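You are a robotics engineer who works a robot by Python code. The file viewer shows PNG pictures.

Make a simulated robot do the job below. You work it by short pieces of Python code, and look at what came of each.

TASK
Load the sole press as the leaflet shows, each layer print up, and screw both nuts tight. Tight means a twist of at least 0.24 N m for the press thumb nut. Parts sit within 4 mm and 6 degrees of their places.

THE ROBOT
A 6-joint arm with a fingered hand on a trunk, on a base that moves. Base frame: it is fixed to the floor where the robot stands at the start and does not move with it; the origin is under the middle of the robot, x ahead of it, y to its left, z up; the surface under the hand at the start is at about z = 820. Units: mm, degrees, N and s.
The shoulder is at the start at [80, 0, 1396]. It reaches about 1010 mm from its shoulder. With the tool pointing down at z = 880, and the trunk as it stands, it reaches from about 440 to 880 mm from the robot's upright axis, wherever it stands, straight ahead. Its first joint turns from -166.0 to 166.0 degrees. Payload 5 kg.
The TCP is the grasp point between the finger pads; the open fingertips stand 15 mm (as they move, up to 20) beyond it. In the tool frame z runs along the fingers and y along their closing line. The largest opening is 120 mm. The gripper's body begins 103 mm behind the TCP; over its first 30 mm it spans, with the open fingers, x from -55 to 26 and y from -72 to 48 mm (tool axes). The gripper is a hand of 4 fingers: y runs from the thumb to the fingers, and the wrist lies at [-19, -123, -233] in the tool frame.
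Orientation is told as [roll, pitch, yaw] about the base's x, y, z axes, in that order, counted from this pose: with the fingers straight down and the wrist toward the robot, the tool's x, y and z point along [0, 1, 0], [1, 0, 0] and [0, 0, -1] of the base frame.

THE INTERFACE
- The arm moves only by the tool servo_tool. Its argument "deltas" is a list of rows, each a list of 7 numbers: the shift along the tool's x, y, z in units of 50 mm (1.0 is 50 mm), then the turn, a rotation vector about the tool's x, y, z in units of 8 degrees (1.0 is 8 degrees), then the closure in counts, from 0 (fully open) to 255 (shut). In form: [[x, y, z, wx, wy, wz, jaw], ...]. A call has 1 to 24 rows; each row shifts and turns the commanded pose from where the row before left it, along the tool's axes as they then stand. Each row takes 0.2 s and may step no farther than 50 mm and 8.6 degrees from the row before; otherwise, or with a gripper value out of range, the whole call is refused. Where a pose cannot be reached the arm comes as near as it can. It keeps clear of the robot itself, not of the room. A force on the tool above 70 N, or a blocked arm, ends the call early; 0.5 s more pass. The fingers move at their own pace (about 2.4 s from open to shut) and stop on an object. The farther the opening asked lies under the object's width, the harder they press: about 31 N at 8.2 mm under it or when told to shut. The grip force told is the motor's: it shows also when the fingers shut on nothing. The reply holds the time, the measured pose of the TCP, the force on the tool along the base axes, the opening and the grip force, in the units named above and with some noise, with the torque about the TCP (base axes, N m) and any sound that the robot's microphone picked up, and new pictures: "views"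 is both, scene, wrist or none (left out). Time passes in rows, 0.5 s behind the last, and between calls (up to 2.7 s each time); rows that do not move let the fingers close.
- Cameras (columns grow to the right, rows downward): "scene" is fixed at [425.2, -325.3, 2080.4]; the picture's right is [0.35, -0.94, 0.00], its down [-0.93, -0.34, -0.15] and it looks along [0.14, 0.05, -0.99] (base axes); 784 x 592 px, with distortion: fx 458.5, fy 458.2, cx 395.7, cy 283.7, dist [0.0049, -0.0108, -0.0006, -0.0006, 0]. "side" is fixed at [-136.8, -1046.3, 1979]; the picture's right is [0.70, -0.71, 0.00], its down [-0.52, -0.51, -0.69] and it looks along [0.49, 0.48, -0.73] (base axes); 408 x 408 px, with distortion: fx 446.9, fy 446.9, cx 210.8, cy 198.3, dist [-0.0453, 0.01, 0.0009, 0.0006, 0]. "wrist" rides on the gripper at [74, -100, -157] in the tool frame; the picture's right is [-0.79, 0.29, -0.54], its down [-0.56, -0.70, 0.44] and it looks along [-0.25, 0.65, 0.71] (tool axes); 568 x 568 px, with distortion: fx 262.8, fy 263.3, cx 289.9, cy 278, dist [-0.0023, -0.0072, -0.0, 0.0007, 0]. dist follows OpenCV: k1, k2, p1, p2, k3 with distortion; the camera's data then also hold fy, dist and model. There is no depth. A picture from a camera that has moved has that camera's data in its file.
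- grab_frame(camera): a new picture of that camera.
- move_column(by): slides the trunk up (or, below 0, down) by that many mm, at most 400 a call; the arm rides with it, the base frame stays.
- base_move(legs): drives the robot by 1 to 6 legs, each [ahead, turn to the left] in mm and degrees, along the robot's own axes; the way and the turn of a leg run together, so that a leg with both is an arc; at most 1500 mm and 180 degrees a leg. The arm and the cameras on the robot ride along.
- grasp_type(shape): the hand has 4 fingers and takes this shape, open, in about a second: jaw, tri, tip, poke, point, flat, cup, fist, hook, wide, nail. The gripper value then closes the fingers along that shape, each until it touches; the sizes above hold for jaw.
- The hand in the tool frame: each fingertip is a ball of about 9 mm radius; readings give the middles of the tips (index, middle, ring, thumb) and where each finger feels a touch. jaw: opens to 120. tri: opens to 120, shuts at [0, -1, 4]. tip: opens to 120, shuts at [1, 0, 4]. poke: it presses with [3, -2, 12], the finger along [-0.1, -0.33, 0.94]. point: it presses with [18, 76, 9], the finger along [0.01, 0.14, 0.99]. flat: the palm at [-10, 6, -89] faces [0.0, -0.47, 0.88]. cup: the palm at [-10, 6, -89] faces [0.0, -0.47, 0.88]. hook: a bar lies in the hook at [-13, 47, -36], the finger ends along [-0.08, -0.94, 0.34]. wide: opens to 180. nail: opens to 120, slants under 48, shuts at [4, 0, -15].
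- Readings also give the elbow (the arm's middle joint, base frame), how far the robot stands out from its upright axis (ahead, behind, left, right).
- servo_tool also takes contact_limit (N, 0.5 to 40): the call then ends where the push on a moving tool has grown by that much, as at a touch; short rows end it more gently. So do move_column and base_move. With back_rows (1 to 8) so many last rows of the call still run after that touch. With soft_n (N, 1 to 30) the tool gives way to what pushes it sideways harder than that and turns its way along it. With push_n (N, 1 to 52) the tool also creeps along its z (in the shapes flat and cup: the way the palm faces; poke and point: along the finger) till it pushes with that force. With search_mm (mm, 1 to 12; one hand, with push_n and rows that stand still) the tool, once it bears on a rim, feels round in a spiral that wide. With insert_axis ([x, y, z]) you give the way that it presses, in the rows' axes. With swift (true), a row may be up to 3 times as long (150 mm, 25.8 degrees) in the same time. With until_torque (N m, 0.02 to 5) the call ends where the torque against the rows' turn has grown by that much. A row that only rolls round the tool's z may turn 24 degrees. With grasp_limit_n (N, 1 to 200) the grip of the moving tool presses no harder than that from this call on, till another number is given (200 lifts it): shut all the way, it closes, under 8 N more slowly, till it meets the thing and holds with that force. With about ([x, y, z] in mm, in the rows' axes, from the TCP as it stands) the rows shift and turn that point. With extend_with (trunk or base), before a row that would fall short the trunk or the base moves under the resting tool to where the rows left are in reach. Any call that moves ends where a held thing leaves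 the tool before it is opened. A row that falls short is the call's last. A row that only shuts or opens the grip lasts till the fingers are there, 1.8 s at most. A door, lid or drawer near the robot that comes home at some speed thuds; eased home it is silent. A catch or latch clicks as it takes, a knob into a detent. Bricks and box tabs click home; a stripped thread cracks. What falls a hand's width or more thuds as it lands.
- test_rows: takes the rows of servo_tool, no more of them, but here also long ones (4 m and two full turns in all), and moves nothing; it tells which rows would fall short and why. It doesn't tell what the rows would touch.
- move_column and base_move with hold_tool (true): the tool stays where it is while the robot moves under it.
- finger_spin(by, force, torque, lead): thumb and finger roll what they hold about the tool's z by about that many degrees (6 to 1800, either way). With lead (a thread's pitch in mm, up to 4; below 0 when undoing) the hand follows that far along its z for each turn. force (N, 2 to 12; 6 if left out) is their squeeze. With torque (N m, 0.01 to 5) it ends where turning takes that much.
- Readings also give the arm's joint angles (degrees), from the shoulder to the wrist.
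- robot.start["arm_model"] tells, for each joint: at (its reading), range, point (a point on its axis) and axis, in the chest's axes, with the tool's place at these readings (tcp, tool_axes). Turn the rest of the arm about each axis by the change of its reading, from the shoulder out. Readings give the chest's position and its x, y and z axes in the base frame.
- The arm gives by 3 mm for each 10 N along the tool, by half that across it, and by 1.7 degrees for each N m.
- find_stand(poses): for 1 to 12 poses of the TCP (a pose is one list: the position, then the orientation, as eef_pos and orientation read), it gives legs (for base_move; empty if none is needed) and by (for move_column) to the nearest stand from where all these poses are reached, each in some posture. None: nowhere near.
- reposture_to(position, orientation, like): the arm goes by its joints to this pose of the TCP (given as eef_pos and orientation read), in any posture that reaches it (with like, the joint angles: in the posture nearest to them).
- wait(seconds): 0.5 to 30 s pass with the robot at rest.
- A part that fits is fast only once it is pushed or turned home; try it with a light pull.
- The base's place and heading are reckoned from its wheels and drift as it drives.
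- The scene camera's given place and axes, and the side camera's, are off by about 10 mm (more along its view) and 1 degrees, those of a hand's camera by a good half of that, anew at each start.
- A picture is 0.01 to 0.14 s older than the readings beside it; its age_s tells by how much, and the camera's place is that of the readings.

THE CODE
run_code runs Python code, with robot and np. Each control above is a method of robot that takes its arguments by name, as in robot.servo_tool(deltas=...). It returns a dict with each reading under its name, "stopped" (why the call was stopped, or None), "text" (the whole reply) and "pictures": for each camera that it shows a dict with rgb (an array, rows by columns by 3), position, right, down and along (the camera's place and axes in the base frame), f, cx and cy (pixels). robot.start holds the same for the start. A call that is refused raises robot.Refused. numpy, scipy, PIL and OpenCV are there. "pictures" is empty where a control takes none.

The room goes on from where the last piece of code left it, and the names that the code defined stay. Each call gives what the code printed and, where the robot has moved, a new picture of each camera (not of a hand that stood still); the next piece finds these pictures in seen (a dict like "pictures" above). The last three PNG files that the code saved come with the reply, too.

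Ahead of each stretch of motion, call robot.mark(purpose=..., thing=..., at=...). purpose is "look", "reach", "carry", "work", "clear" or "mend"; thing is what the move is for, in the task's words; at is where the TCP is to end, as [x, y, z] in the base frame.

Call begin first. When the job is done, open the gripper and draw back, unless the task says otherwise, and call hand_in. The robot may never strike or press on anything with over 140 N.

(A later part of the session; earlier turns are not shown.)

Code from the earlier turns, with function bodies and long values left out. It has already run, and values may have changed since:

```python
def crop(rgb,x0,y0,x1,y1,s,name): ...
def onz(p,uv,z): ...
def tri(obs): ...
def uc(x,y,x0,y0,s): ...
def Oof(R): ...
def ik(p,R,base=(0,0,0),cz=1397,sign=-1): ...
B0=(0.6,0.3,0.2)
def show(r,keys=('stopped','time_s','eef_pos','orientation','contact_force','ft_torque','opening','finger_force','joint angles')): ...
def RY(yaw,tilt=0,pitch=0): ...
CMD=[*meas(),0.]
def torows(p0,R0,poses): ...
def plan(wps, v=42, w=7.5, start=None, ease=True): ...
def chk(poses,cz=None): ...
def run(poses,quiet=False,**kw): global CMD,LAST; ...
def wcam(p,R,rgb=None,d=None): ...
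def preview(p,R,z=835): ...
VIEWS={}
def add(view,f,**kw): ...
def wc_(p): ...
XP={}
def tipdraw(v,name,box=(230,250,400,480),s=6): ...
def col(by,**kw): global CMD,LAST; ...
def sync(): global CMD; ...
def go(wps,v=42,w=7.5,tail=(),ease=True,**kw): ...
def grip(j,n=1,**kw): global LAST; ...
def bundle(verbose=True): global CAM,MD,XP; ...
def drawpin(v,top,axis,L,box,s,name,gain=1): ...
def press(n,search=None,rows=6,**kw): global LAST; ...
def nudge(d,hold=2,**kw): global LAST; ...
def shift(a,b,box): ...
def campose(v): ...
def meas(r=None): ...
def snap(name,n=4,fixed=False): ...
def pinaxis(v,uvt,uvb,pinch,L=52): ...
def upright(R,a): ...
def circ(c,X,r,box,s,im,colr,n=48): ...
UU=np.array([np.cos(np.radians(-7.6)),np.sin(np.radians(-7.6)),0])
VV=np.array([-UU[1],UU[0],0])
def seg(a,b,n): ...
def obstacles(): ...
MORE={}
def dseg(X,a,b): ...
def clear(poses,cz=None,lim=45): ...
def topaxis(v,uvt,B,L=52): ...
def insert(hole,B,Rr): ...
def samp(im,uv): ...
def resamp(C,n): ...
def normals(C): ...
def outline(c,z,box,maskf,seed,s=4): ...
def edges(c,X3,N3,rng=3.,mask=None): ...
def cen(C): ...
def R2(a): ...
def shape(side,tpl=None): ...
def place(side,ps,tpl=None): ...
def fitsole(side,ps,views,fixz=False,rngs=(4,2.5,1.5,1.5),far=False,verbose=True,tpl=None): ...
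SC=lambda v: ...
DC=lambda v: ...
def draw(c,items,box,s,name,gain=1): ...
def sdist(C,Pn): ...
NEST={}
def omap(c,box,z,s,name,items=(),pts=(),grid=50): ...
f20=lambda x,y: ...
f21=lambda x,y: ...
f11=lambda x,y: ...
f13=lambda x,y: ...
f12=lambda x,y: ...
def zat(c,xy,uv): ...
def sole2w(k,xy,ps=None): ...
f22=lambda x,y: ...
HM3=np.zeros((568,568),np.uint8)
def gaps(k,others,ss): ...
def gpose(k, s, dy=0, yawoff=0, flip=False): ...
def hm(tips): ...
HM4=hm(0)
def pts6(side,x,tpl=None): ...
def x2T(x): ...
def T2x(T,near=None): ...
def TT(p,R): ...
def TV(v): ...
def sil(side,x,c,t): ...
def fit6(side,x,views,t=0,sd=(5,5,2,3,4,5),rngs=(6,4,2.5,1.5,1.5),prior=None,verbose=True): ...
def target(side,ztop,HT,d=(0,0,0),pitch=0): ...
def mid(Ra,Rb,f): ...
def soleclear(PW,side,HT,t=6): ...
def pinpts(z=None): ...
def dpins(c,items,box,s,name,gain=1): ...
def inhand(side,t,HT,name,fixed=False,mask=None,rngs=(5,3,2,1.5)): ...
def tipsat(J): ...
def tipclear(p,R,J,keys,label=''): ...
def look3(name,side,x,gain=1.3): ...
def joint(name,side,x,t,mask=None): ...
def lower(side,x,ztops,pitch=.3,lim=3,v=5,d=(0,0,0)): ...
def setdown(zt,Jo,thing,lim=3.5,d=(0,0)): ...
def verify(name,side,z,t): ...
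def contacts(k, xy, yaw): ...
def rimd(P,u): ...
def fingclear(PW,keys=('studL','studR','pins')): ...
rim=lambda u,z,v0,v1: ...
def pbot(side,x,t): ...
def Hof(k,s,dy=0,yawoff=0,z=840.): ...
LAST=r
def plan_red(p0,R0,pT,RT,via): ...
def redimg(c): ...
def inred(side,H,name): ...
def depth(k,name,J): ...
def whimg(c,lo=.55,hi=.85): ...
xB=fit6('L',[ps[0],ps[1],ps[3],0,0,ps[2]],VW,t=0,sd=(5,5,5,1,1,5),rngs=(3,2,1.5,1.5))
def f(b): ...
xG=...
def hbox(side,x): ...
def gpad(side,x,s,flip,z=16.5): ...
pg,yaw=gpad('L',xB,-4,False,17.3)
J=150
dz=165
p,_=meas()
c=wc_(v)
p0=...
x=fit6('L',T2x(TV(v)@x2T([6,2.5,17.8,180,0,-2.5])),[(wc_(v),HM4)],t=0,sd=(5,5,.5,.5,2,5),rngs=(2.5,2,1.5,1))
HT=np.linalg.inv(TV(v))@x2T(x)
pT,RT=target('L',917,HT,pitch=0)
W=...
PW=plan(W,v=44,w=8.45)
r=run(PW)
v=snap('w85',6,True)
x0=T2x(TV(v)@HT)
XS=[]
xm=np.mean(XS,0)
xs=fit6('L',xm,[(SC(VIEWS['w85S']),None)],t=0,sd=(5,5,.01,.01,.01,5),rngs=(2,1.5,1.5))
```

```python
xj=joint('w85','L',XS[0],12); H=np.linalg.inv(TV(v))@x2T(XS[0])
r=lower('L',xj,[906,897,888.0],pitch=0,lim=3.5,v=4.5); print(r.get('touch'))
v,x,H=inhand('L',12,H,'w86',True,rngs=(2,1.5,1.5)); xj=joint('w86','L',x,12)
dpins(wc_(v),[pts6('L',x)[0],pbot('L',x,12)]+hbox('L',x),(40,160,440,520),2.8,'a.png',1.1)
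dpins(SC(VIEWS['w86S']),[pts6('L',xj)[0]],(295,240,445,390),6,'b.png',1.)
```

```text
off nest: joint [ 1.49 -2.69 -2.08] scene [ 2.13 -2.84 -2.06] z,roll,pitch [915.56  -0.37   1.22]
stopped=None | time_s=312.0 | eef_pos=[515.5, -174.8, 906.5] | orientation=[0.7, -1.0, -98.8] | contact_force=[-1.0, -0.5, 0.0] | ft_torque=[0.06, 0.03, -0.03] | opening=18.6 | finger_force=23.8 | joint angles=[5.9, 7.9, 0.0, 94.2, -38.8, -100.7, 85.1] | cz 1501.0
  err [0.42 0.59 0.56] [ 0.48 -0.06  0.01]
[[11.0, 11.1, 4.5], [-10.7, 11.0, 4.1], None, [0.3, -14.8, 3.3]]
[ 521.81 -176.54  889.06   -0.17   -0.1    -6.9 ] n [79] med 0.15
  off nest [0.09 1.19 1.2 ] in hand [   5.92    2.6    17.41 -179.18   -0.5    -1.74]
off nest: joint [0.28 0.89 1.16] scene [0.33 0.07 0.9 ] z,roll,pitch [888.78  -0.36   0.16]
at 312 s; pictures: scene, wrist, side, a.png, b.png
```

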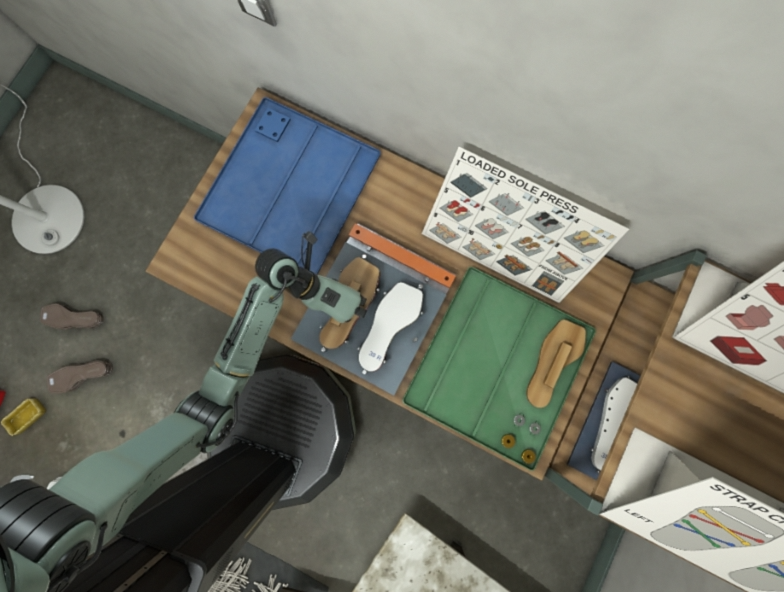

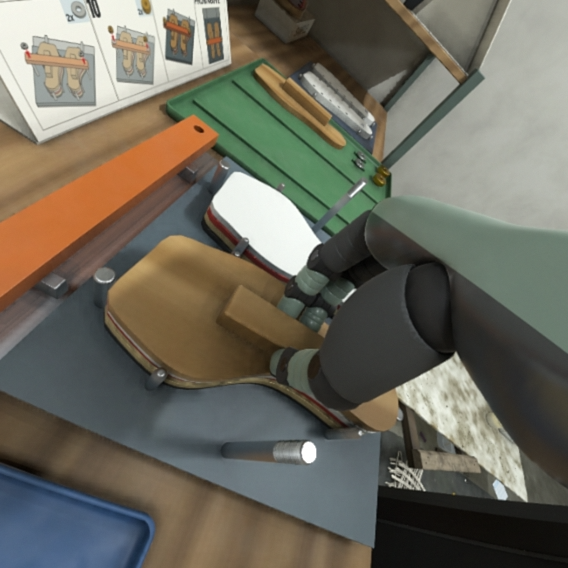

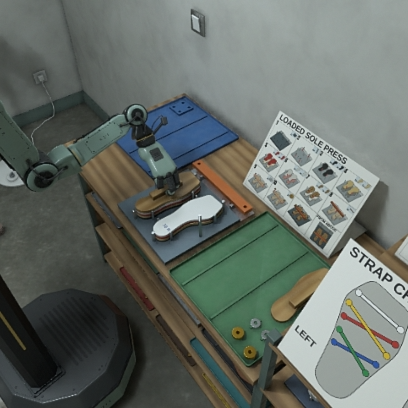

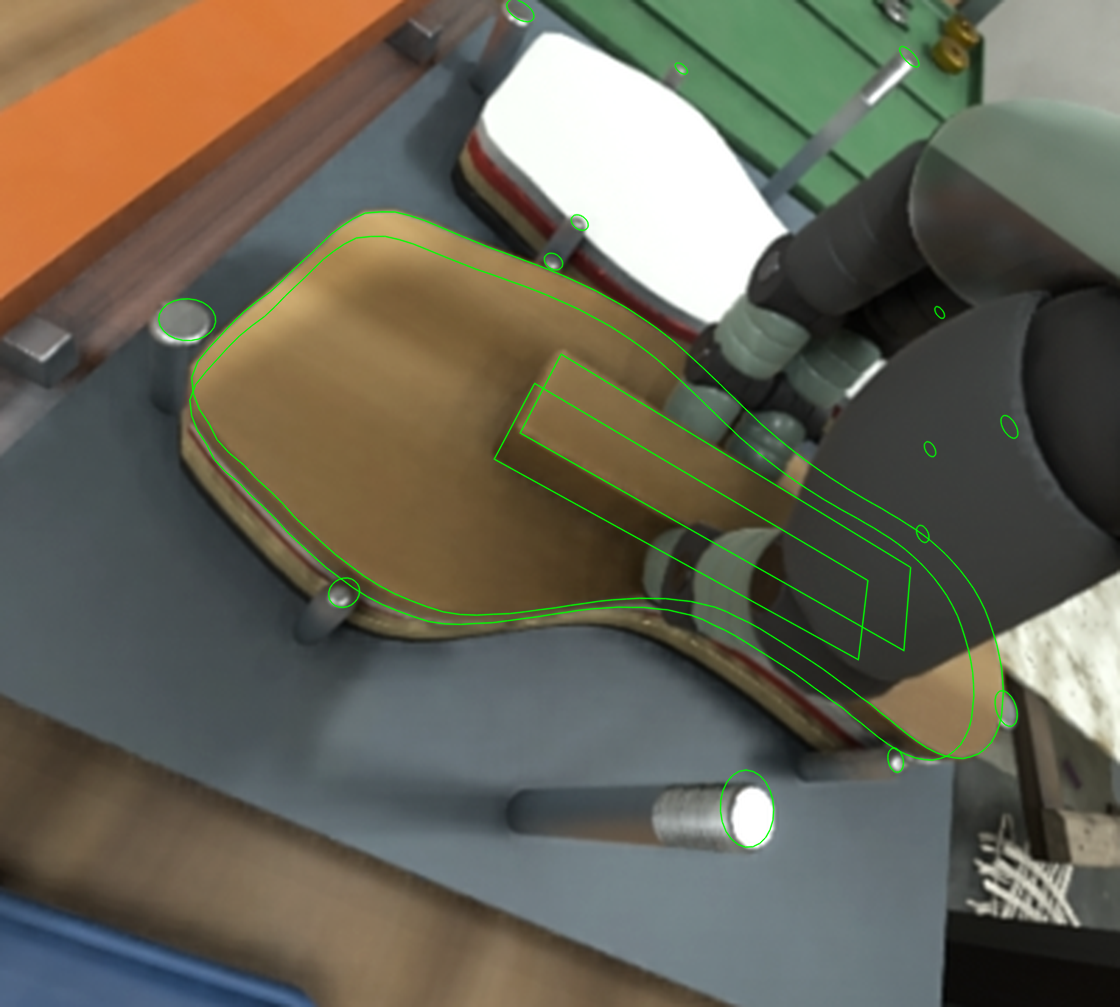

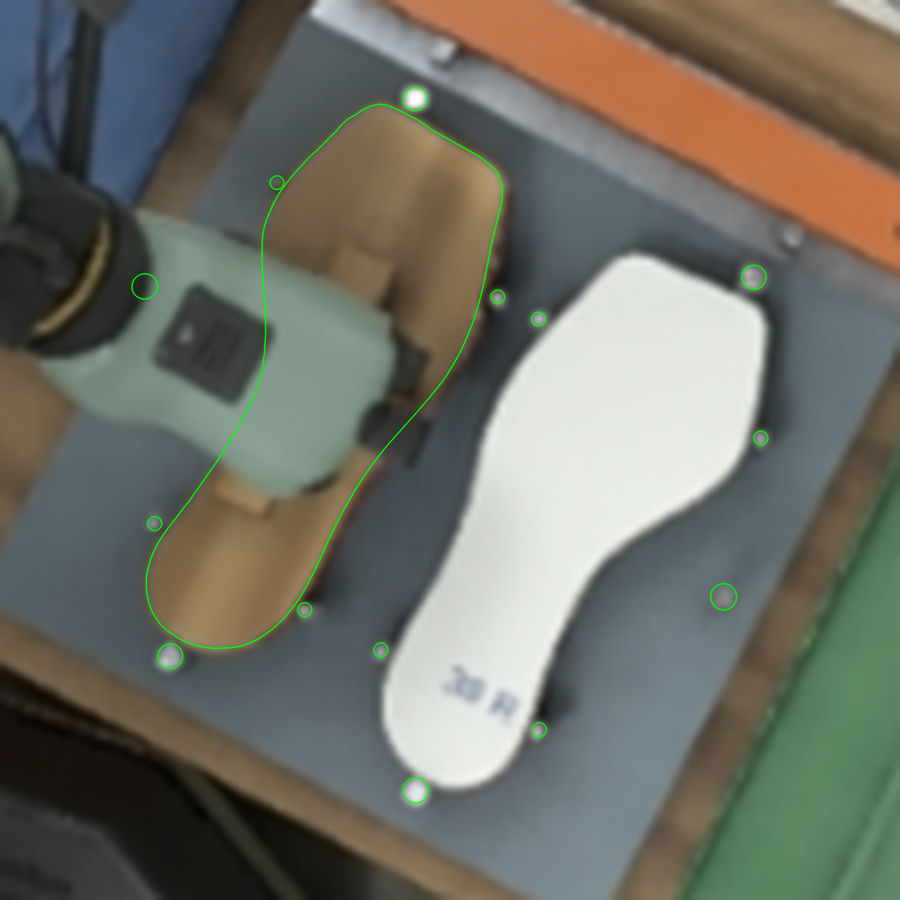

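```python
p,R=meas(); robot.mark(purpose='clear',thing='left wooden pad',at=[float(p[0]),float(p[1]),975.]); r=grip(160)
v=snap('w87',6,True); x=fit6('L',x,[(wc_(v),HM3)],t=12,sd=(5,5,2,.5,.5,3),rngs=(2,1.5)); print('lies off',x[[0,1,5]]-NEST['L'],x[2:5])
crop(VIEWS['w87S']['rgb'],500,230,784,592,3.6,'a.png'); crop(VIEWS['w87D']['rgb'],228,190,408,408,5.5,'b.png'); print(MORE.keys(),[k for k in XP])
```

```text
stopped=None | time_s=313.7 | eef_pos=[516.2, -173.2, 905.3] | orientation=[0.8, -1.0, -98.8] | contact_force=[0.5, 0.6, -0.1] | ft_torque=[-0.02, -0.01, 0.01] | opening=44.2 | finger_force=0.1 | joint angles=[5.9, 7.9, 0.0, 94.1, -38.8, -100.5, 85.2] | cz 1501.0
  tips [[11.2, 30.6, 6.1], [-11.6, 30.6, 5.1], [-32.8, -9.3, -66.8], [0.2, -33.2, 3.4]] {}
[ 521.57 -176.67  890.46   -0.06   -1.28   -6.2 ] n [75] med 0.31
lies off [-0.14  1.06  1.89] [890.46  -0.06  -1.28]
dict_keys([]) ['hLT', 'hRT', 'hLH', 'hRH', 'barL', 'barR', 'gLi', 'gRi', 'gRo', 'studR', 'pin1', 'pin2', 'pin3', 'pin4', 'nut1', 'nut2', 'wash1', 'grC1', 'leafBL', 'leafTL', 'leafTR', 'leafBR', 'blueBR', 'lampsw', 'blkFL', 'blkFR', 'blkBR', 'tabBL', 'plTL', 'plTR', 'barTL', 'barFL', 'plFL', 'plFR', 'studL', 'gLo', 'gHLo', 'gHLi', 'gHRi', 'gHRo', 'wash2']
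at 314 s; pictures: scene, wrist, side, a.png, b.png
```

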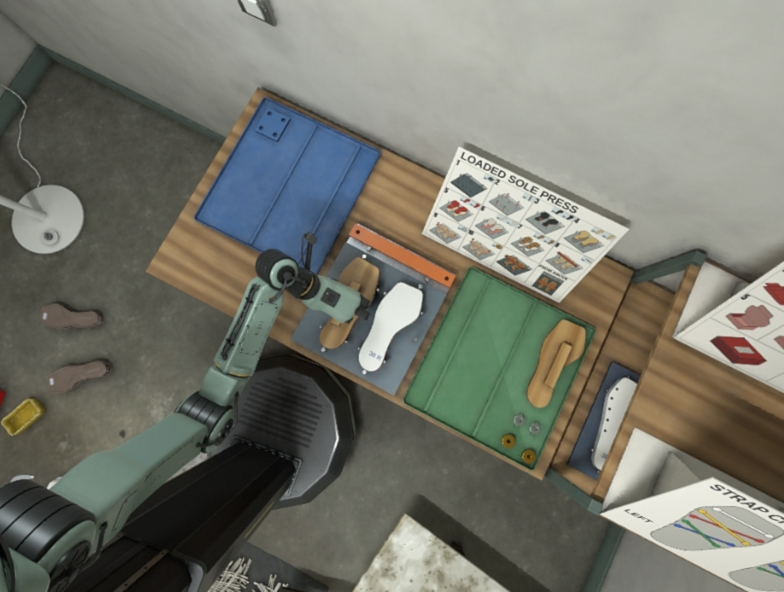

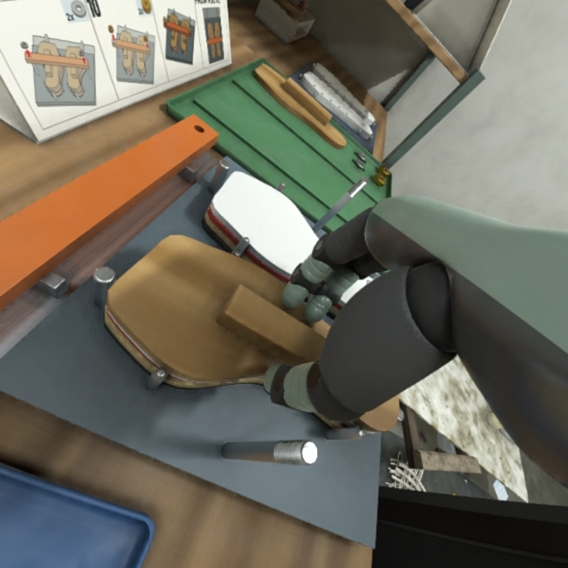

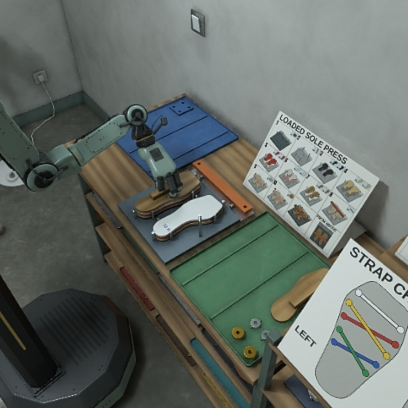

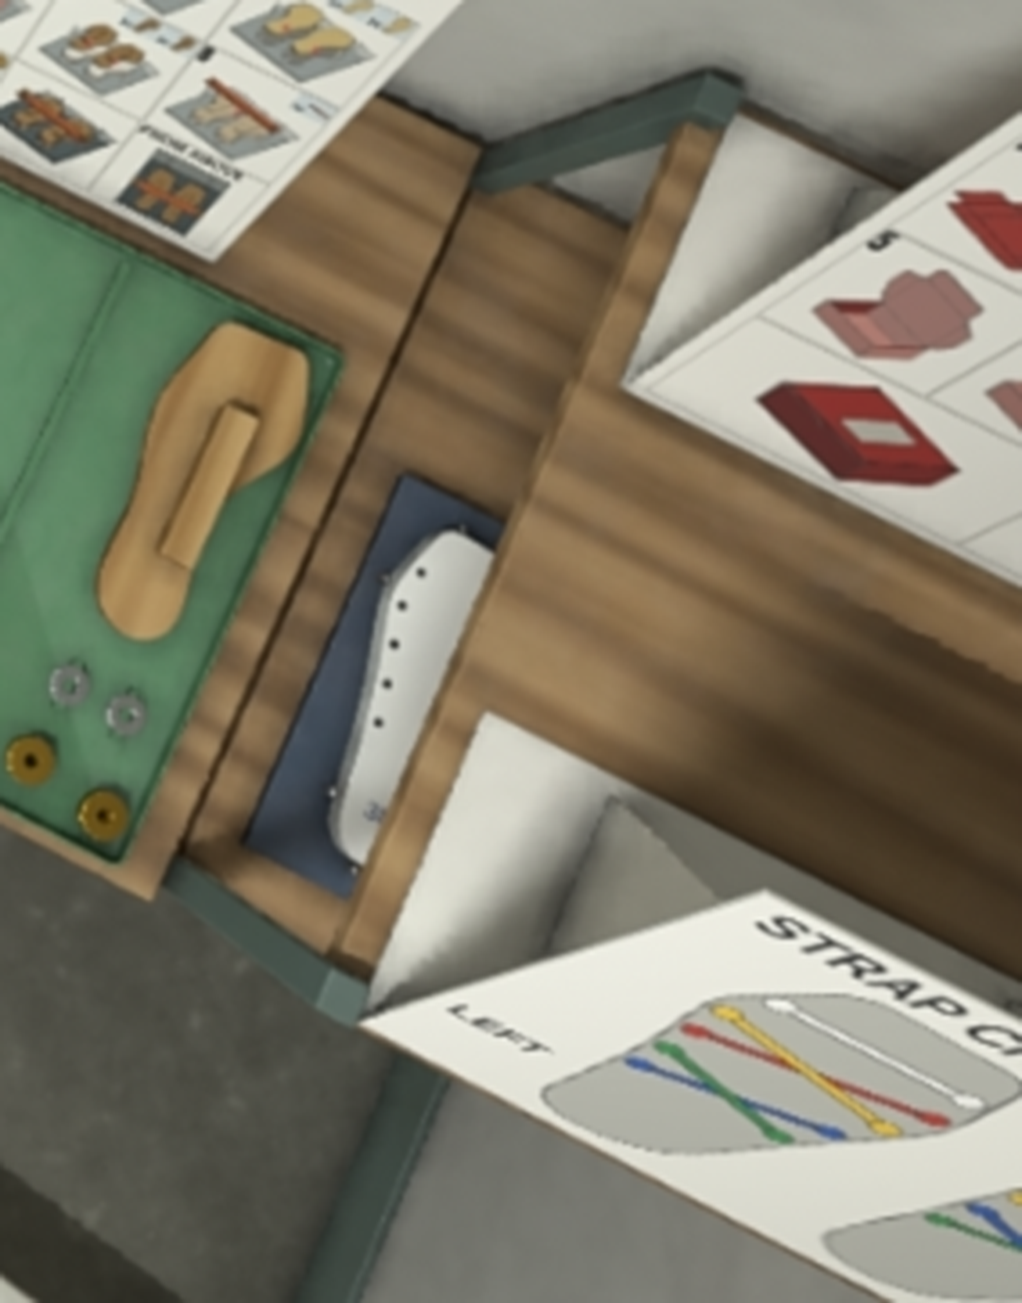

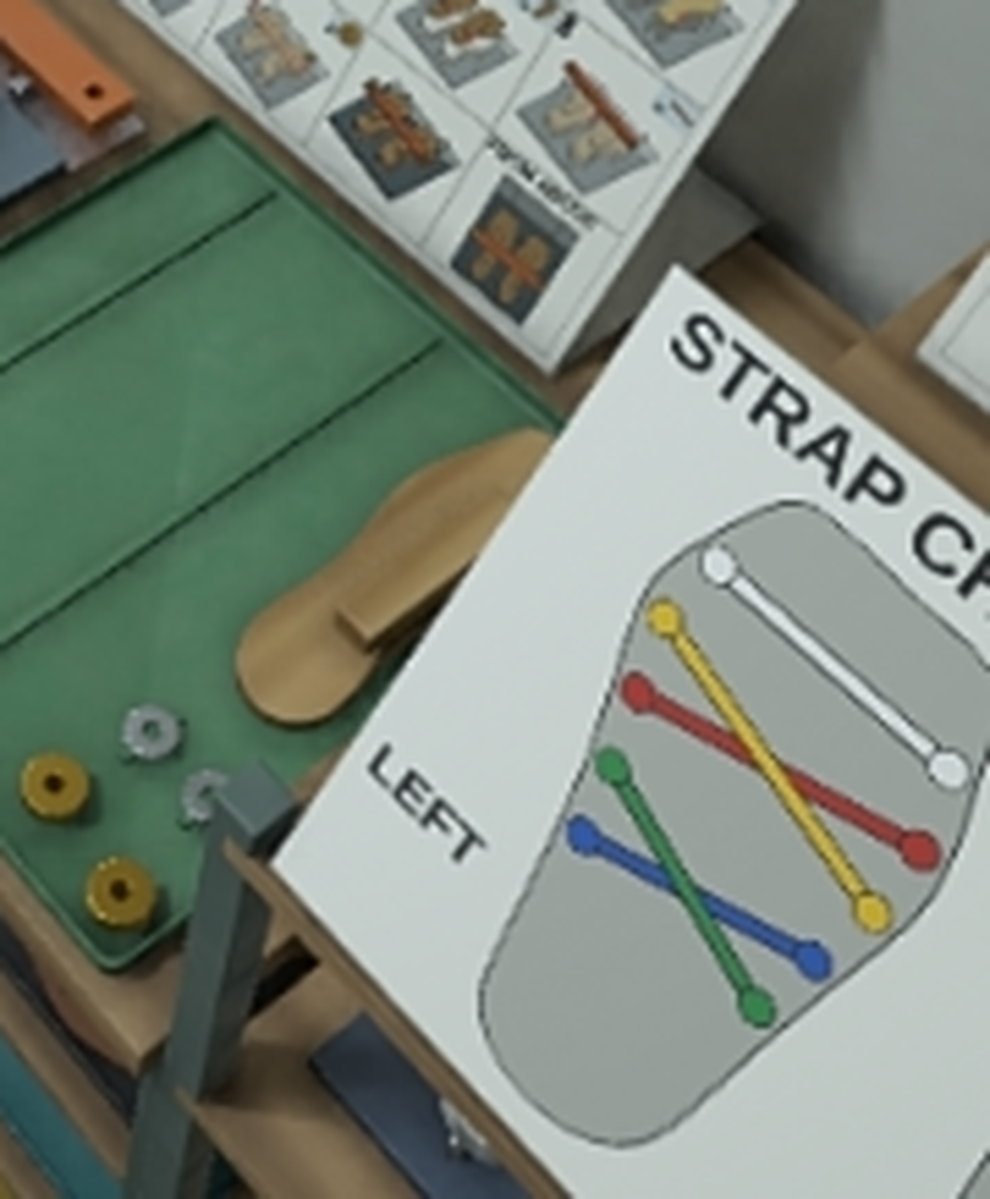

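```python
S_=SC(VIEWS['w87S']); D_=DC(VIEWS['w87D'])
for n,a,b in (('chartTL',(766,890),(675,265)),('chartBL',(360,1021),(272,862)),('post front-left top',(316,1005),(214,793)),('post back-left top',(331,973),(258,764)),('leaf2 BL',(623,385),(917,355))):
    X,res=tri([(S_,uc(*a,500,230,3.6)),(D_,uc(*b,228,190,5.5))]); print(n,X,'u,v',round(X@UU),round(X@VV),res)
print('shelf edge',[np.round([X@UU,X@VV]) for X in (onz(S_,uc(560,400,500,230,3.6),1080),onz(S_,uc(335,950,500,230,3.6),1080))])
print(LAST['text'])
for k in ('nut1','nut2','wash1','wash2'): print(k,XP[k],round(XP[k]@UU),round(XP[k]@VV))
print('padG handle v',xG[:3]@VV-4.5)
```

```text
chartTL [ 414.56 -858.93 1323.91] u,v 525 -797 [array([-0.8,  0.3]), array([ 1. , -0.3])]
chartBL [ 263.21 -838.3  1066.65] u,v 372 -796 [array([-0.2,  0.1]), array([ 0.4, -0.1])]
post front-left top [ 264.94 -806.51 1077.86] u,v 369 -764 [array([-0.3,  0.2]), array([ 0.6, -0.1])]
post back-left top [ 285.06 -810.18 1078.56] u,v 390 -765 [array([ 0.1, -0. ]), array([-0.1,  0. ])]
leaf2 BL [ 666.44 -893.68 1061.72] u,v 779 -798 [array([-0.2,  0.1]), array([ 0.3, -0.1])]
shelf edge [array([ 748., -758.]), array([ 402., -762.])]
time_s: 313.7
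eef_pos: [516.2, -173.2, 905.3]
orientation: [0.8, -1.0, -98.8]
contact_force: [0.5, 0.6, -0.1]
mean force: [-0.09, -0.06, 0.44]
ft_torque: [-0.02, -0.01, 0.01]
opening: 44.2
finger_force: 0.1
shape: tri
fingertips: [[11.2, 30.6, 6.1], [-11.6, 30.6, 5.1], [-32.8, -9.3, -66.8], [0.2, -33.2, 3.4]]
joint angles: [5.9, 7.9, 0.0, 94.1, -38.8, -100.5, 85.2]
elbow: [172.6, -7.6, 1100.1]
joints allow a turn about the tool's z of: [30.0, -190.0]
trunk travel left (down, up): [-779.0, 61.0]
robot x, y, heading: [0.6, 0.3, 0.2]
stands out: [623.0, 296.0, 338.0, 338.0]
chest position: [0.1, -0.1, 1501.0]
chest axes: [[1.0, 0.0, 0.0], [0.0, 1.0, 0.0], [0.0, 0.0, 1.0]]
nut1 [ 317.39 -682.7   839.76] 405 -635
nut2 [ 298.96 -743.33  839.85] 395 -697
wash1 [ 376.6  -695.73  832.22] 465 -640
wash2 [ 369.56 -740.36  832.18] 464 -685
padG handle v -665.1587338152108
at 314 s; pictures: none, as the robot has not moved
```

```python
MORE['rack']=(np.vstack([np.array([UU*u+VV*-760+[0,0,z] for u in np.arange(369,980,10) for z in (1040,1060)]),np.array([UU*u+VV*-764+[0,0,z] for u in (369,390) for z in np.arange(820,1080,10)]),np.array([UU*(372+153*t)+VV*-796+[0,0,1066+258*t] for t in np.linspace(0,1,30)])]),0)
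xG[2]=836.4
def padgrasp(s,tl,pt):
    p,yaw=gpad('R',xG,s,False,0); R=RY(yaw,tl,pt); Tw=tipsat(215)@R.T
    p=p-np.r_[((Tw[:2].mean(0)+Tw[2])/2)[:2],0]; p[2]=836.4+10.8-Tw[:,2].min(); return p,R,Tw[:,2]+p[2]-836.4
for s,tl,pt in ((-10,12,-5),(-14,12,-6),(-14,13,-7),(-18,12,-6),(-14,10,-8),(-14,14,-8)):
    p,R,h=padgrasp(s,tl,pt); print(s,tl,pt,np.round(p),'tip heights',np.round(h,1),[(c_,None if ik(p,R,B0,c_) is None else round(ik(p,R,B0,c_)[3])) for c_ in (1110,1150,1180,1210,1240)])
    H=np.linalg.inv(TT(p,R))@x2T(xG)
    print('    place q5',[(c_,[round(ik(*target('R',z,H),B0,c_)[5]) for z in (888,917,975)]) for c_ in (1380,1420,1460)])
```

```text
-10 12 -5 [ 547. -744.  853.] tip heights [15.6 10.8 11.6] [(1110, 39), (1150, 36), (1180, 33), (1210, 28), (1240, 18)]
    place q5 [(1380, [-96, -100, -108]), (1420, [-91, -95, -102]), (1460, [-86, -90, -97])]
-14 12 -6 [ 543. -744.  853.] tip heights [15.6 10.8 11. ] [(1110, 42), (1150, 40), (1180, 37), (1210, 33), (1240, 26)]
    place q5 [(1380, [-96, -100, -107]), (1420, [-91, -94, -102]), (1460, [-86, -89, -97])]
-14 13 -7 [ 543. -744.  853.] tip heights [16.2 11.  10.8] [(1110, 45), (1150, 42), (1180, 40), (1210, 36), (1240, 30)]
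    place q5 [(1380, [-95, -98, -106]), (1420, [-90, -93, -101]), (1460, [-85, -88, -96])]
-18 12 -6 [ 539. -743.  853.] tip heights [15.6 10.8 11. ] [(1110, 44), (1150, 41), (1180, 39), (1210, 35), (1240, 29)]
    place q5 [(1380, [-96, -100, -107]), (1420, [-91, -95, -102]), (1460, [-86, -89, -97])]
-14 10 -8 [ 543. -744.  853.] tip heights [16.4 12.3 10.8] [(1110, 42), (1150, 39), (1180, 36), (1210, 32), (1240, 25)]
    place q5 [(1380, [-97, -100, -107]), (1420, [-92, -95, -103]), (1460, [-87, -91, -98])]
-14 14 -8 [ 543. -744.  853.] tip heights [17.  11.4 10.8] [(1110, 47), (1150, 45), (1180, 42), (1210, 39), (1240, 34)]
    place q5 [(1380, [-94, -97, -105]), (1420, [-89, -92, -100]), (1460, [-84, -87, -95])]
at 314 s; pictures: none, as the robot has not moved
```

```python
pg,RG_,h=padgrasp(-14,12,-6); sync(); p0,R0=CMD[0].copy(),CMD[1]; cz=LAST['chest position'][2]; cg=1190; dz=cz-cg; J=150
W=[(p0+[0,0,48],R0,160),(p0+[2,-45,100],R0,J),([528,-470,1110],mid(R0,RG_,.55),J),(pg+[-4,60,dz-6],mid(R0,RG_,.95),J),(pg+[0,0,dz],RG_,J)]
PW=plan(W); chk(PW); clear(PW); fingclear(PW)
for z in (0,60,120,180,240,300): clear([(pg+[0,0,z],RG_,J)],cg+z,lim=60)
kn=pg+RG_@[-21,70,-45]; print('knuckle v',kn@VV)
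robot.mark(purpose='clear',thing='left wooden pad',at=[float(a) for a in W[0][0]])
r=go(W[:1],v=40,ease=False,quiet=True)
robot.mark(purpose='reach',thing='right wooden pad',at=[float(a) for a in pg])
r=go(W[1:]); p,R=meas(); print('knuckle v',(p+R@[-21,70,-45])@VV)
v=snap('w88a',6,True)
x=fit6('L',[*NEST['L'][:2],888.6,0,0,NEST['L'][2]],[(SC(VIEWS['w88aS']),None),(DC(VIEWS['w88aD']),None)],t=0,sd=(5,5,1,.01,.01,5),rngs=(2,1.5)); print('padL off',x[[0,1,5]]-NEST['L'])
dpins(SC(VIEWS['w88aS']),[pts6('L',x)[0]],(295,240,445,390),6,'b.png',1.)
```

```text
18 rows; q min [   6.    8.    0.   36.  -41. -109.   49.] max [ 55.  64.   0. 107. -24. -62.  83.]
clearance {}
finger clearance {(2, 'studL'): (24, 0)}
clearance {}
clearance {('palm', 'rack'): (57, 0), ('palm2', 'rack'): (56, 0)}
clearance {}
clearance {}
clearance {}
clearance {}
knuckle v -729.829069668872
stopped=None | time_s=318.4 | eef_pos=[541.2, -743.6, 1163.8] | orientation=[11.9, -5.6, -99.5] | contact_force=[-0.7, -0.2, 0.0] | ft_torque=[0.01, -0.01, 0.0] | opening=48.6 | finger_force=0.1 | joint angles=[54.6, 63.7, 0.0, 36.1, -24.0, -62.3, 52.4] | cz 1500.9
  err [-1.19 -0.77  0.17] [0.25 0.14 0.07]
knuckle v -730.9750365544181
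[ 521.37 -178.34  889.59    0.     -0.     -6.93] n [156, 146] med 0.17
padL off [-0.35 -0.61  1.17]
at 318 s; pictures: scene, wrist, side, b.png
```

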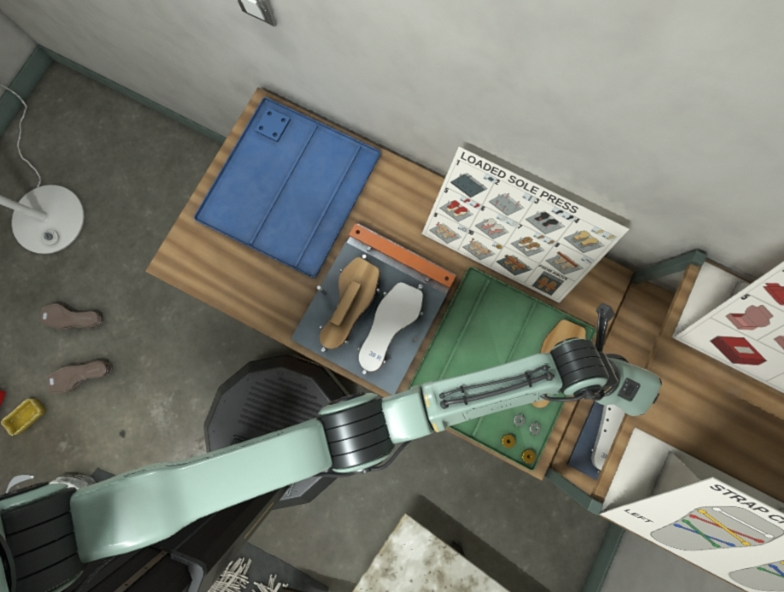

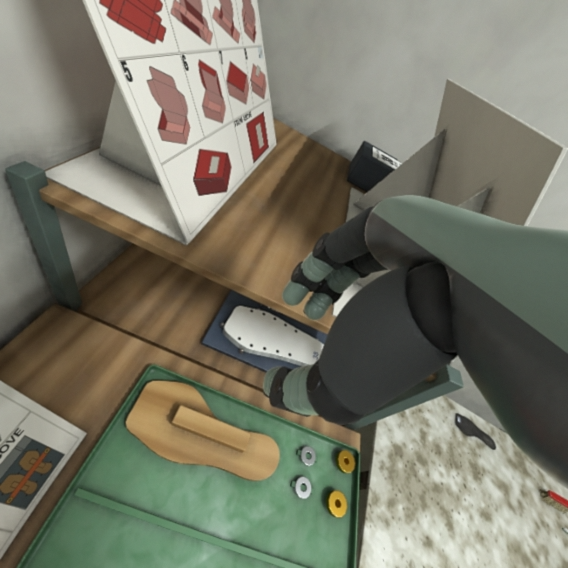

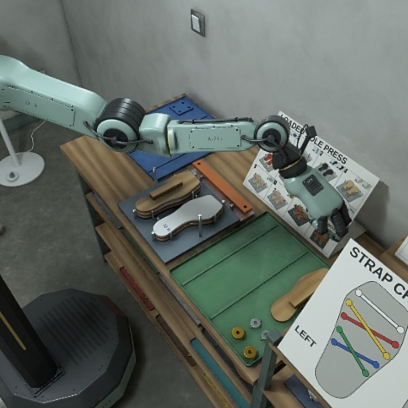

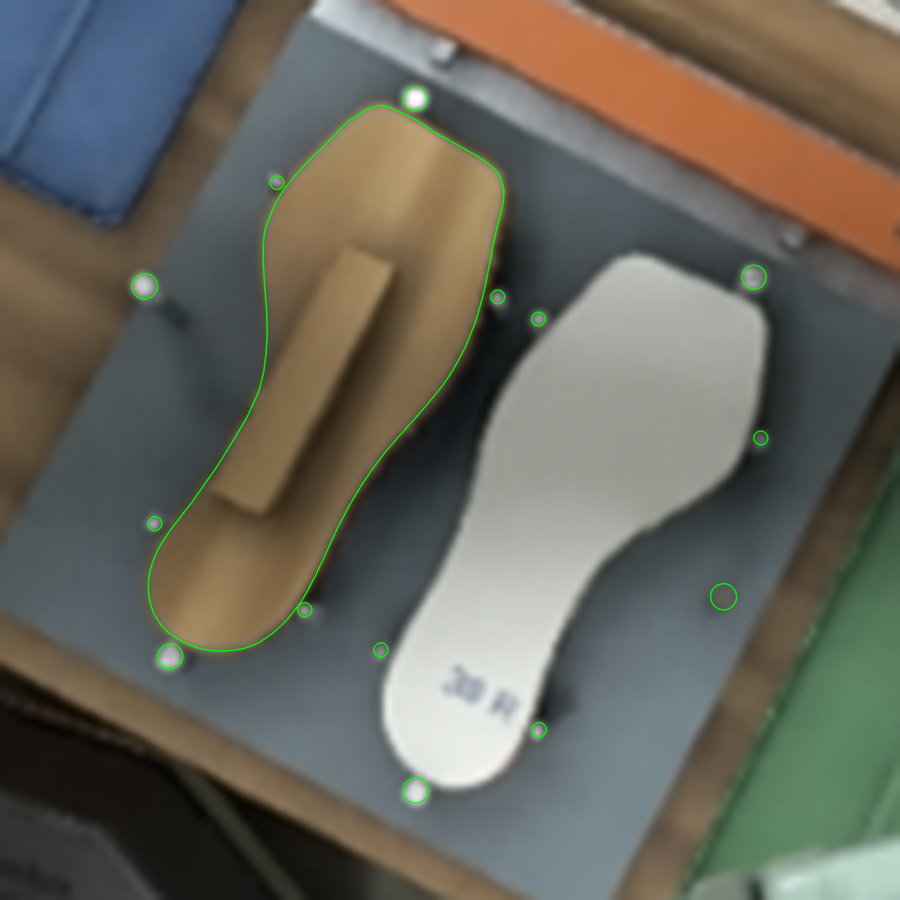

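```python
c=wc_(v)
ln=lambda v_,z:np.array([UU*u+VV*v_+[0,0,z] for u in np.linspace(369,979,30)])
draw(c,[ln(-760,1060),ln(-764,1042),pts6('R',xG)[0]]+hbox('R',xG)[:1],(0,100,480,540),2.4,'a.png',1.)
x=fit6('R',xG,[(c,HM3)],t=0,sd=(5,5,.5,.5,.5,5),rngs=(3,2,1.5))
```

```text
[ 558.59 -739.74  836.45    0.2    -0.11   -8.76] n [159] med 0.14
at 318 s; pictures: a.png
```

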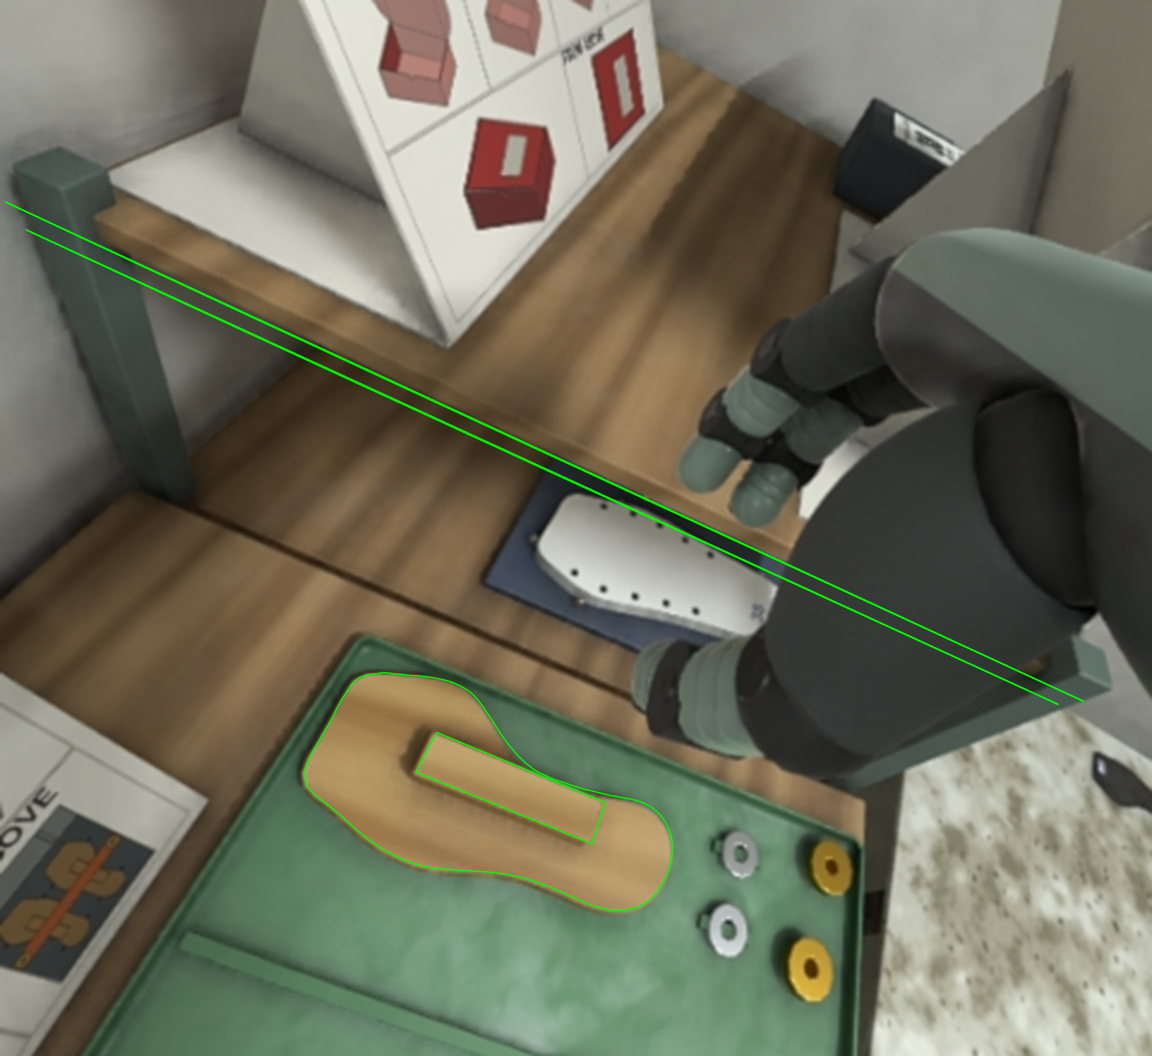

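```python
p,_=meas(); r=col(890-p[2])
v=snap('w88',8,False); c=wc_(v)
x=fit6('R',xG,[(c,HM3)],t=0,sd=(5,5,3,.5,.5,5),rngs=(3,2,1.5))
draw(c,[pts6('R',x)[0]]+hbox('R',x),(60,140,500,560),2.6,'a.png',1.)
Ti=np.linalg.inv(x2T(x)); Tw=v['eef']+tipsat(J)@v['R'].T; print('tips in pad frame',Tw@Ti[:3,:3].T+Ti[:3,3]); print(v['eef'],pg)
```

```text
stopped=None | time_s=321.9 | eef_pos=[542.8, -742.5, 891.2] | orientation=[12.0, -5.8, -99.6] | contact_force=[0.7, -0.4, -0.3] | ft_torque=[0.02, -0.03, 0.01] | opening=48.6 | finger_force=0.0 | joint angles=[54.5, 63.6, 0.0, 36.3, -24.1, -62.4, 52.5] | cz 1228.3
  err [ 0.07 -0.07  1.94]
[ 558.35 -739.57  836.83   -0.33    0.     -8.58] n [109] med 0.14
tips in pad frame [[ -4.19 -40.93  55.71]
 [-25.78 -40.02  50.94]
 [-13.42  27.77  48.47]]
[ 542.79 -743.74  891.78] [ 542.72 -743.67  852.5 ]
at 322 s; pictures: scene, wrist, side, a.png
```

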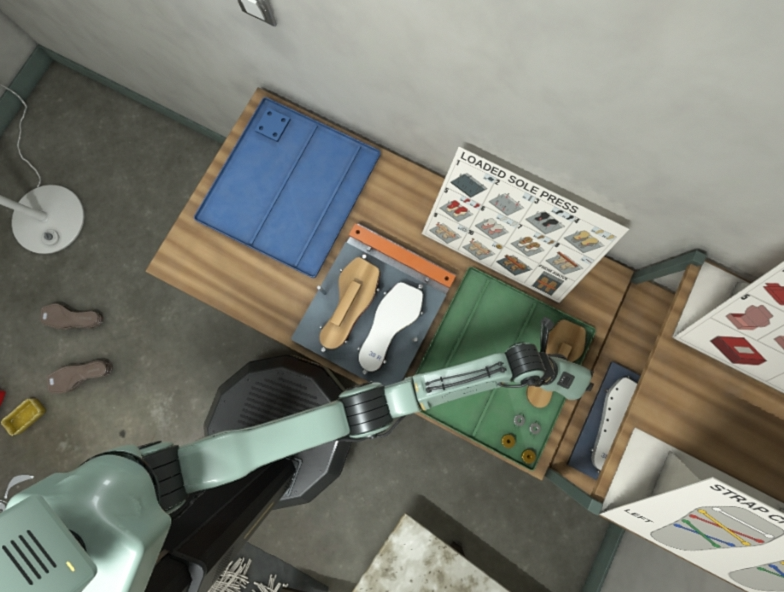

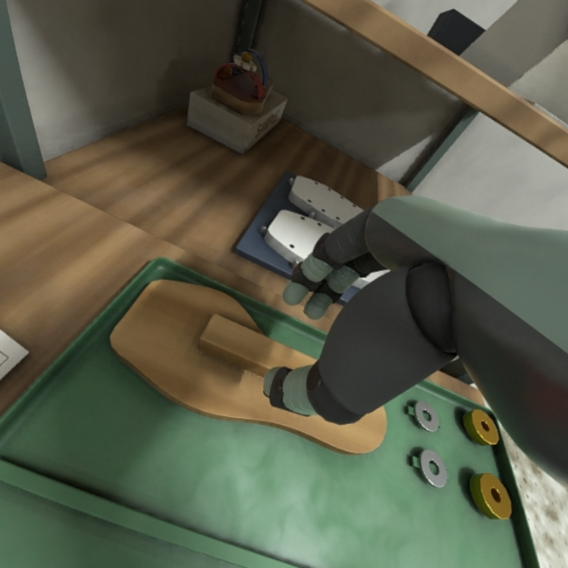

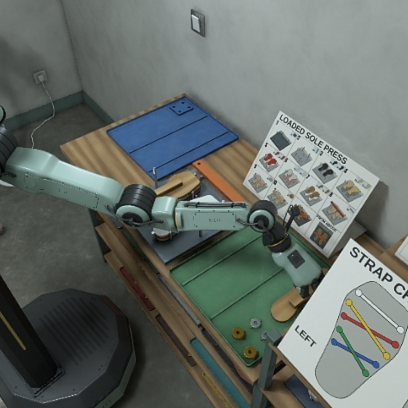

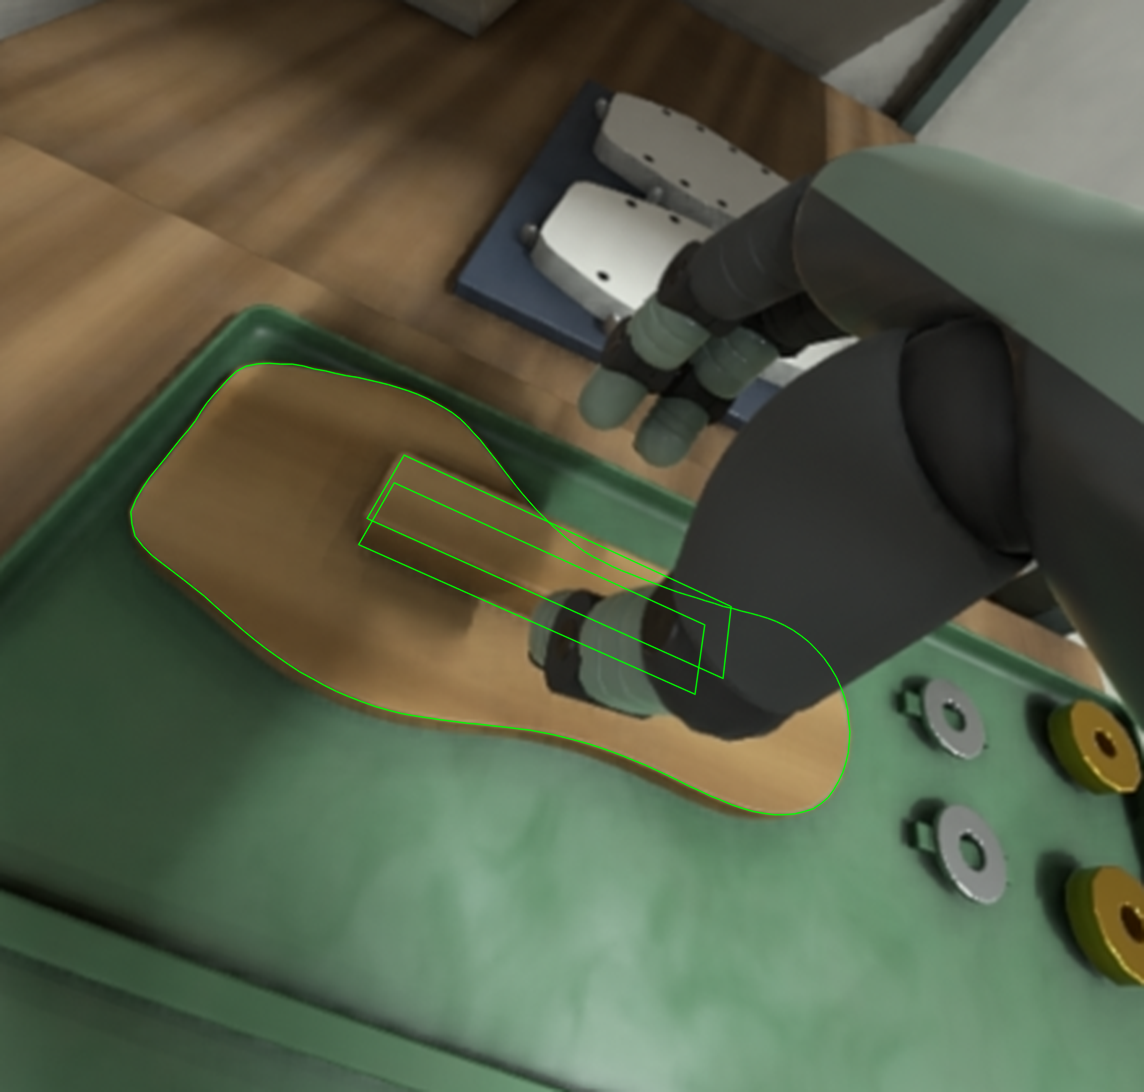

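```python
r=col(-38.4); print(r.get('touch'))
v=snap('w89',6,False); x=fit6('R',x,[(wc_(v),HM3)],t=0,sd=(5,5,3,.5,.5,5),rngs=(3,2,1.5)); HT=np.linalg.inv(TV(v))@x2T(x)
Ti=np.linalg.inv(x2T(x)); Tp=(v['eef']+tipsat(215)@v['R'].T)@Ti[:3,:3].T+Ti[:3,3]; print(Tp)
if Tp[0,2]<17.2:
    r=grip(255,2,grasp_limit_n=24)
    robot.mark(purpose='carry',thing='right wooden pad',at=[489.,-297.,905.])
    r=col(35); print(r.get('touch'),r['fingertips'])
    v,x,H=inhand('R',12,HT,'w90',rngs=(5,3,2,1.5))
    draw(wc_(v),[pts6('R',x)[0],pbot('R',x,12)]+hbox('R',x),(40,160,440,520),2.8,'a.png',1.1)
```

```text
stopped=None | time_s=323.0 | eef_pos=[541.4, -743.3, 854.8] | orientation=[12.1, -5.7, -99.5] | contact_force=[-0.2, 0.3, 3.5] | ft_torque=[0.16, -0.03, 0.02] | opening=48.8 | finger_force=0.1 | joint angles=[54.6, 63.9, 0.0, 36.3, -23.9, -62.7, 52.3] | cz 1187.6
  err [-1.6   1.09  4.32]
[None, None, None, [-7.9, -37.4, 14.6]]
[ 556.64 -738.23  837.04   -0.38    0.05   -8.47] n [102] med 0.18
[[ -3.91 -25.65  17.98]
 [-25.49 -24.73  13.2 ]
 [-13.64  12.61  13.7 ]]
at 323 s; pictures: scene, wrist, side
```

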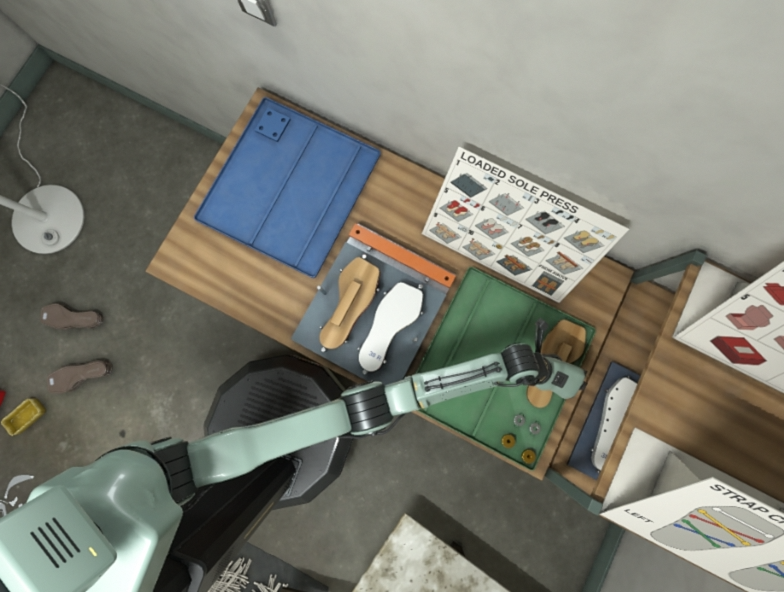

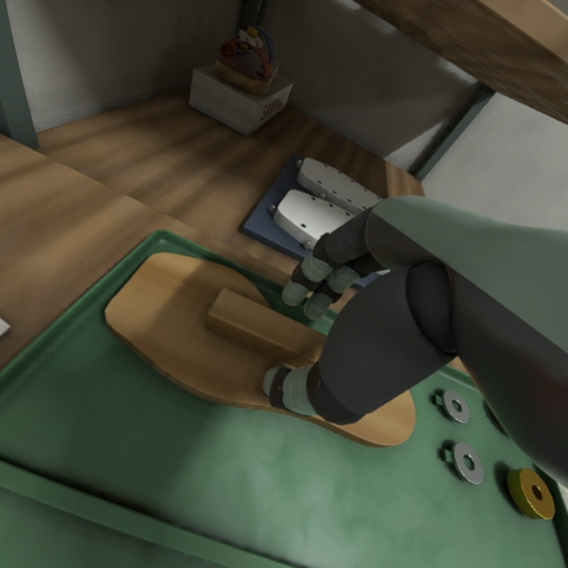

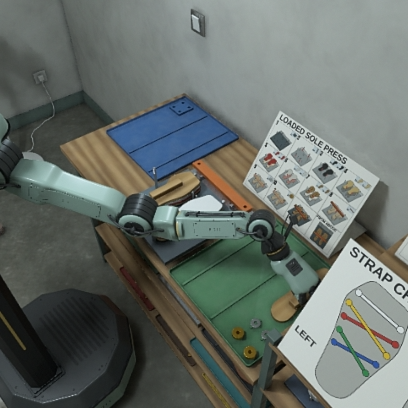

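```python
r=grip(192)
v=snap('w89',6,False); x=fit6('R',x,[(wc_(v),HM3)],t=0,sd=(5,5,3,.5,.5,5),rngs=(3,2,1.5)); HT=np.linalg.inv(TV(v))@x2T(x)
Ti=np.linalg.inv(x2T(x)); Tp=(v['eef']+tipsat(205)@v['R'].T)@Ti[:3,:3].T+Ti[:3,3]; print(Tp)
if Tp[0,2]<17.3:
    r=grip(255,2,grasp_limit_n=24)
    robot.mark(purpose='carry',thing='right wooden pad',at=[489.,-297.,905.])
    r=col(35); print(r.get('touch'),r['fingertips'])
    v,x,H=inhand('R',12,HT,'w90',rngs=(5,3,2,1.5))
    draw(wc_(v),[pts6('R',x)[0],pbot('R',x,12)]+hbox('R',x),(40,160,440,520),2.8,'a.png',1.3)
```

```text
stopped=None | time_s=324.5 | eef_pos=[541.7, -743.7, 853.6] | orientation=[12.1, -5.7, -99.6] | contact_force=[0.3, 0.0, 3.6] | ft_torque=[0.04, 0.0, 0.02] | opening=27.6 | finger_force=0.0 | joint angles=[54.6, 63.8, 0.0, 36.3, -24.0, -62.6, 52.4] | cz 1187.6
  tips [[10.7, 24.0, 5.3], [-11.3, 24.0, 5.2], [-33.9, -8.2, -64.5], [-0.1, -22.8, 3.4]] {'touch': [None, None, None, [-4.8, -21.7, 12.7]]}
[ 556.79 -739.77  837.27   -0.41    0.07   -8.66] n [100] med 0.17
[[ -4.03 -27.55  16.97]
 [-25.61 -26.63  12.19]
 [-13.69  15.4   12.23]]
stopped=None | time_s=325.6 | eef_pos=[542.7, -744.2, 853.0] | orientation=[12.0, -5.6, -99.6] | contact_force=[0.4, 1.6, 3.0] | ft_torque=[0.06, 0.01, 0.02] | opening=21.6 | finger_force=23.9 | joint angles=[54.6, 63.8, 0.0, 36.2, -23.9, -62.6, 52.4] | cz 1187.6
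  tips [[12.3, 17.7, 5.1], [-11.0, 19.4, 3.7], [-32.8, -7.7, -70.9], [0.3, -20.8, 3.0]] {'touch': [[11.7, 12.1, 4.3], [-11.7, 12.5, 3.8], None, [-0.6, -13.7, 4.0]]}
stopped=None | time_s=326.6 | eef_pos=[541.9, -743.7, 886.0] | orientation=[11.8, -5.6, -99.5] | contact_force=[-0.6, 0.2, -1.3] | ft_torque=[-0.04, 0.06, -0.01] | opening=20.0 | finger_force=23.9 | joint angles=[54.5, 63.6, 0.0, 36.2, -24.1, -62.4, 52.5] | cz 1221.4
  err [-0.39  0.11 -1.68]
[[11.4, 12.3, 4.4], [-11.3, 12.4, 3.7], None, [0.4, -14.2, 3.8]] [[11.3, 17.8, 5.4], [-10.9, 17.7, 4.0], [-32.8, -5.2, -77.6], [-0.1, -21.2, 2.6]]
[ 556.92 -739.89  867.77   -0.92    0.54   -8.55] n [102] med 0.16
  off nest [  53.22 -445.44    0.62] in hand [  10.14   -7.69   18.78 -174.97  -12.33   -1.02]
at 327 s; pictures: scene, wrist, side, a.png
```

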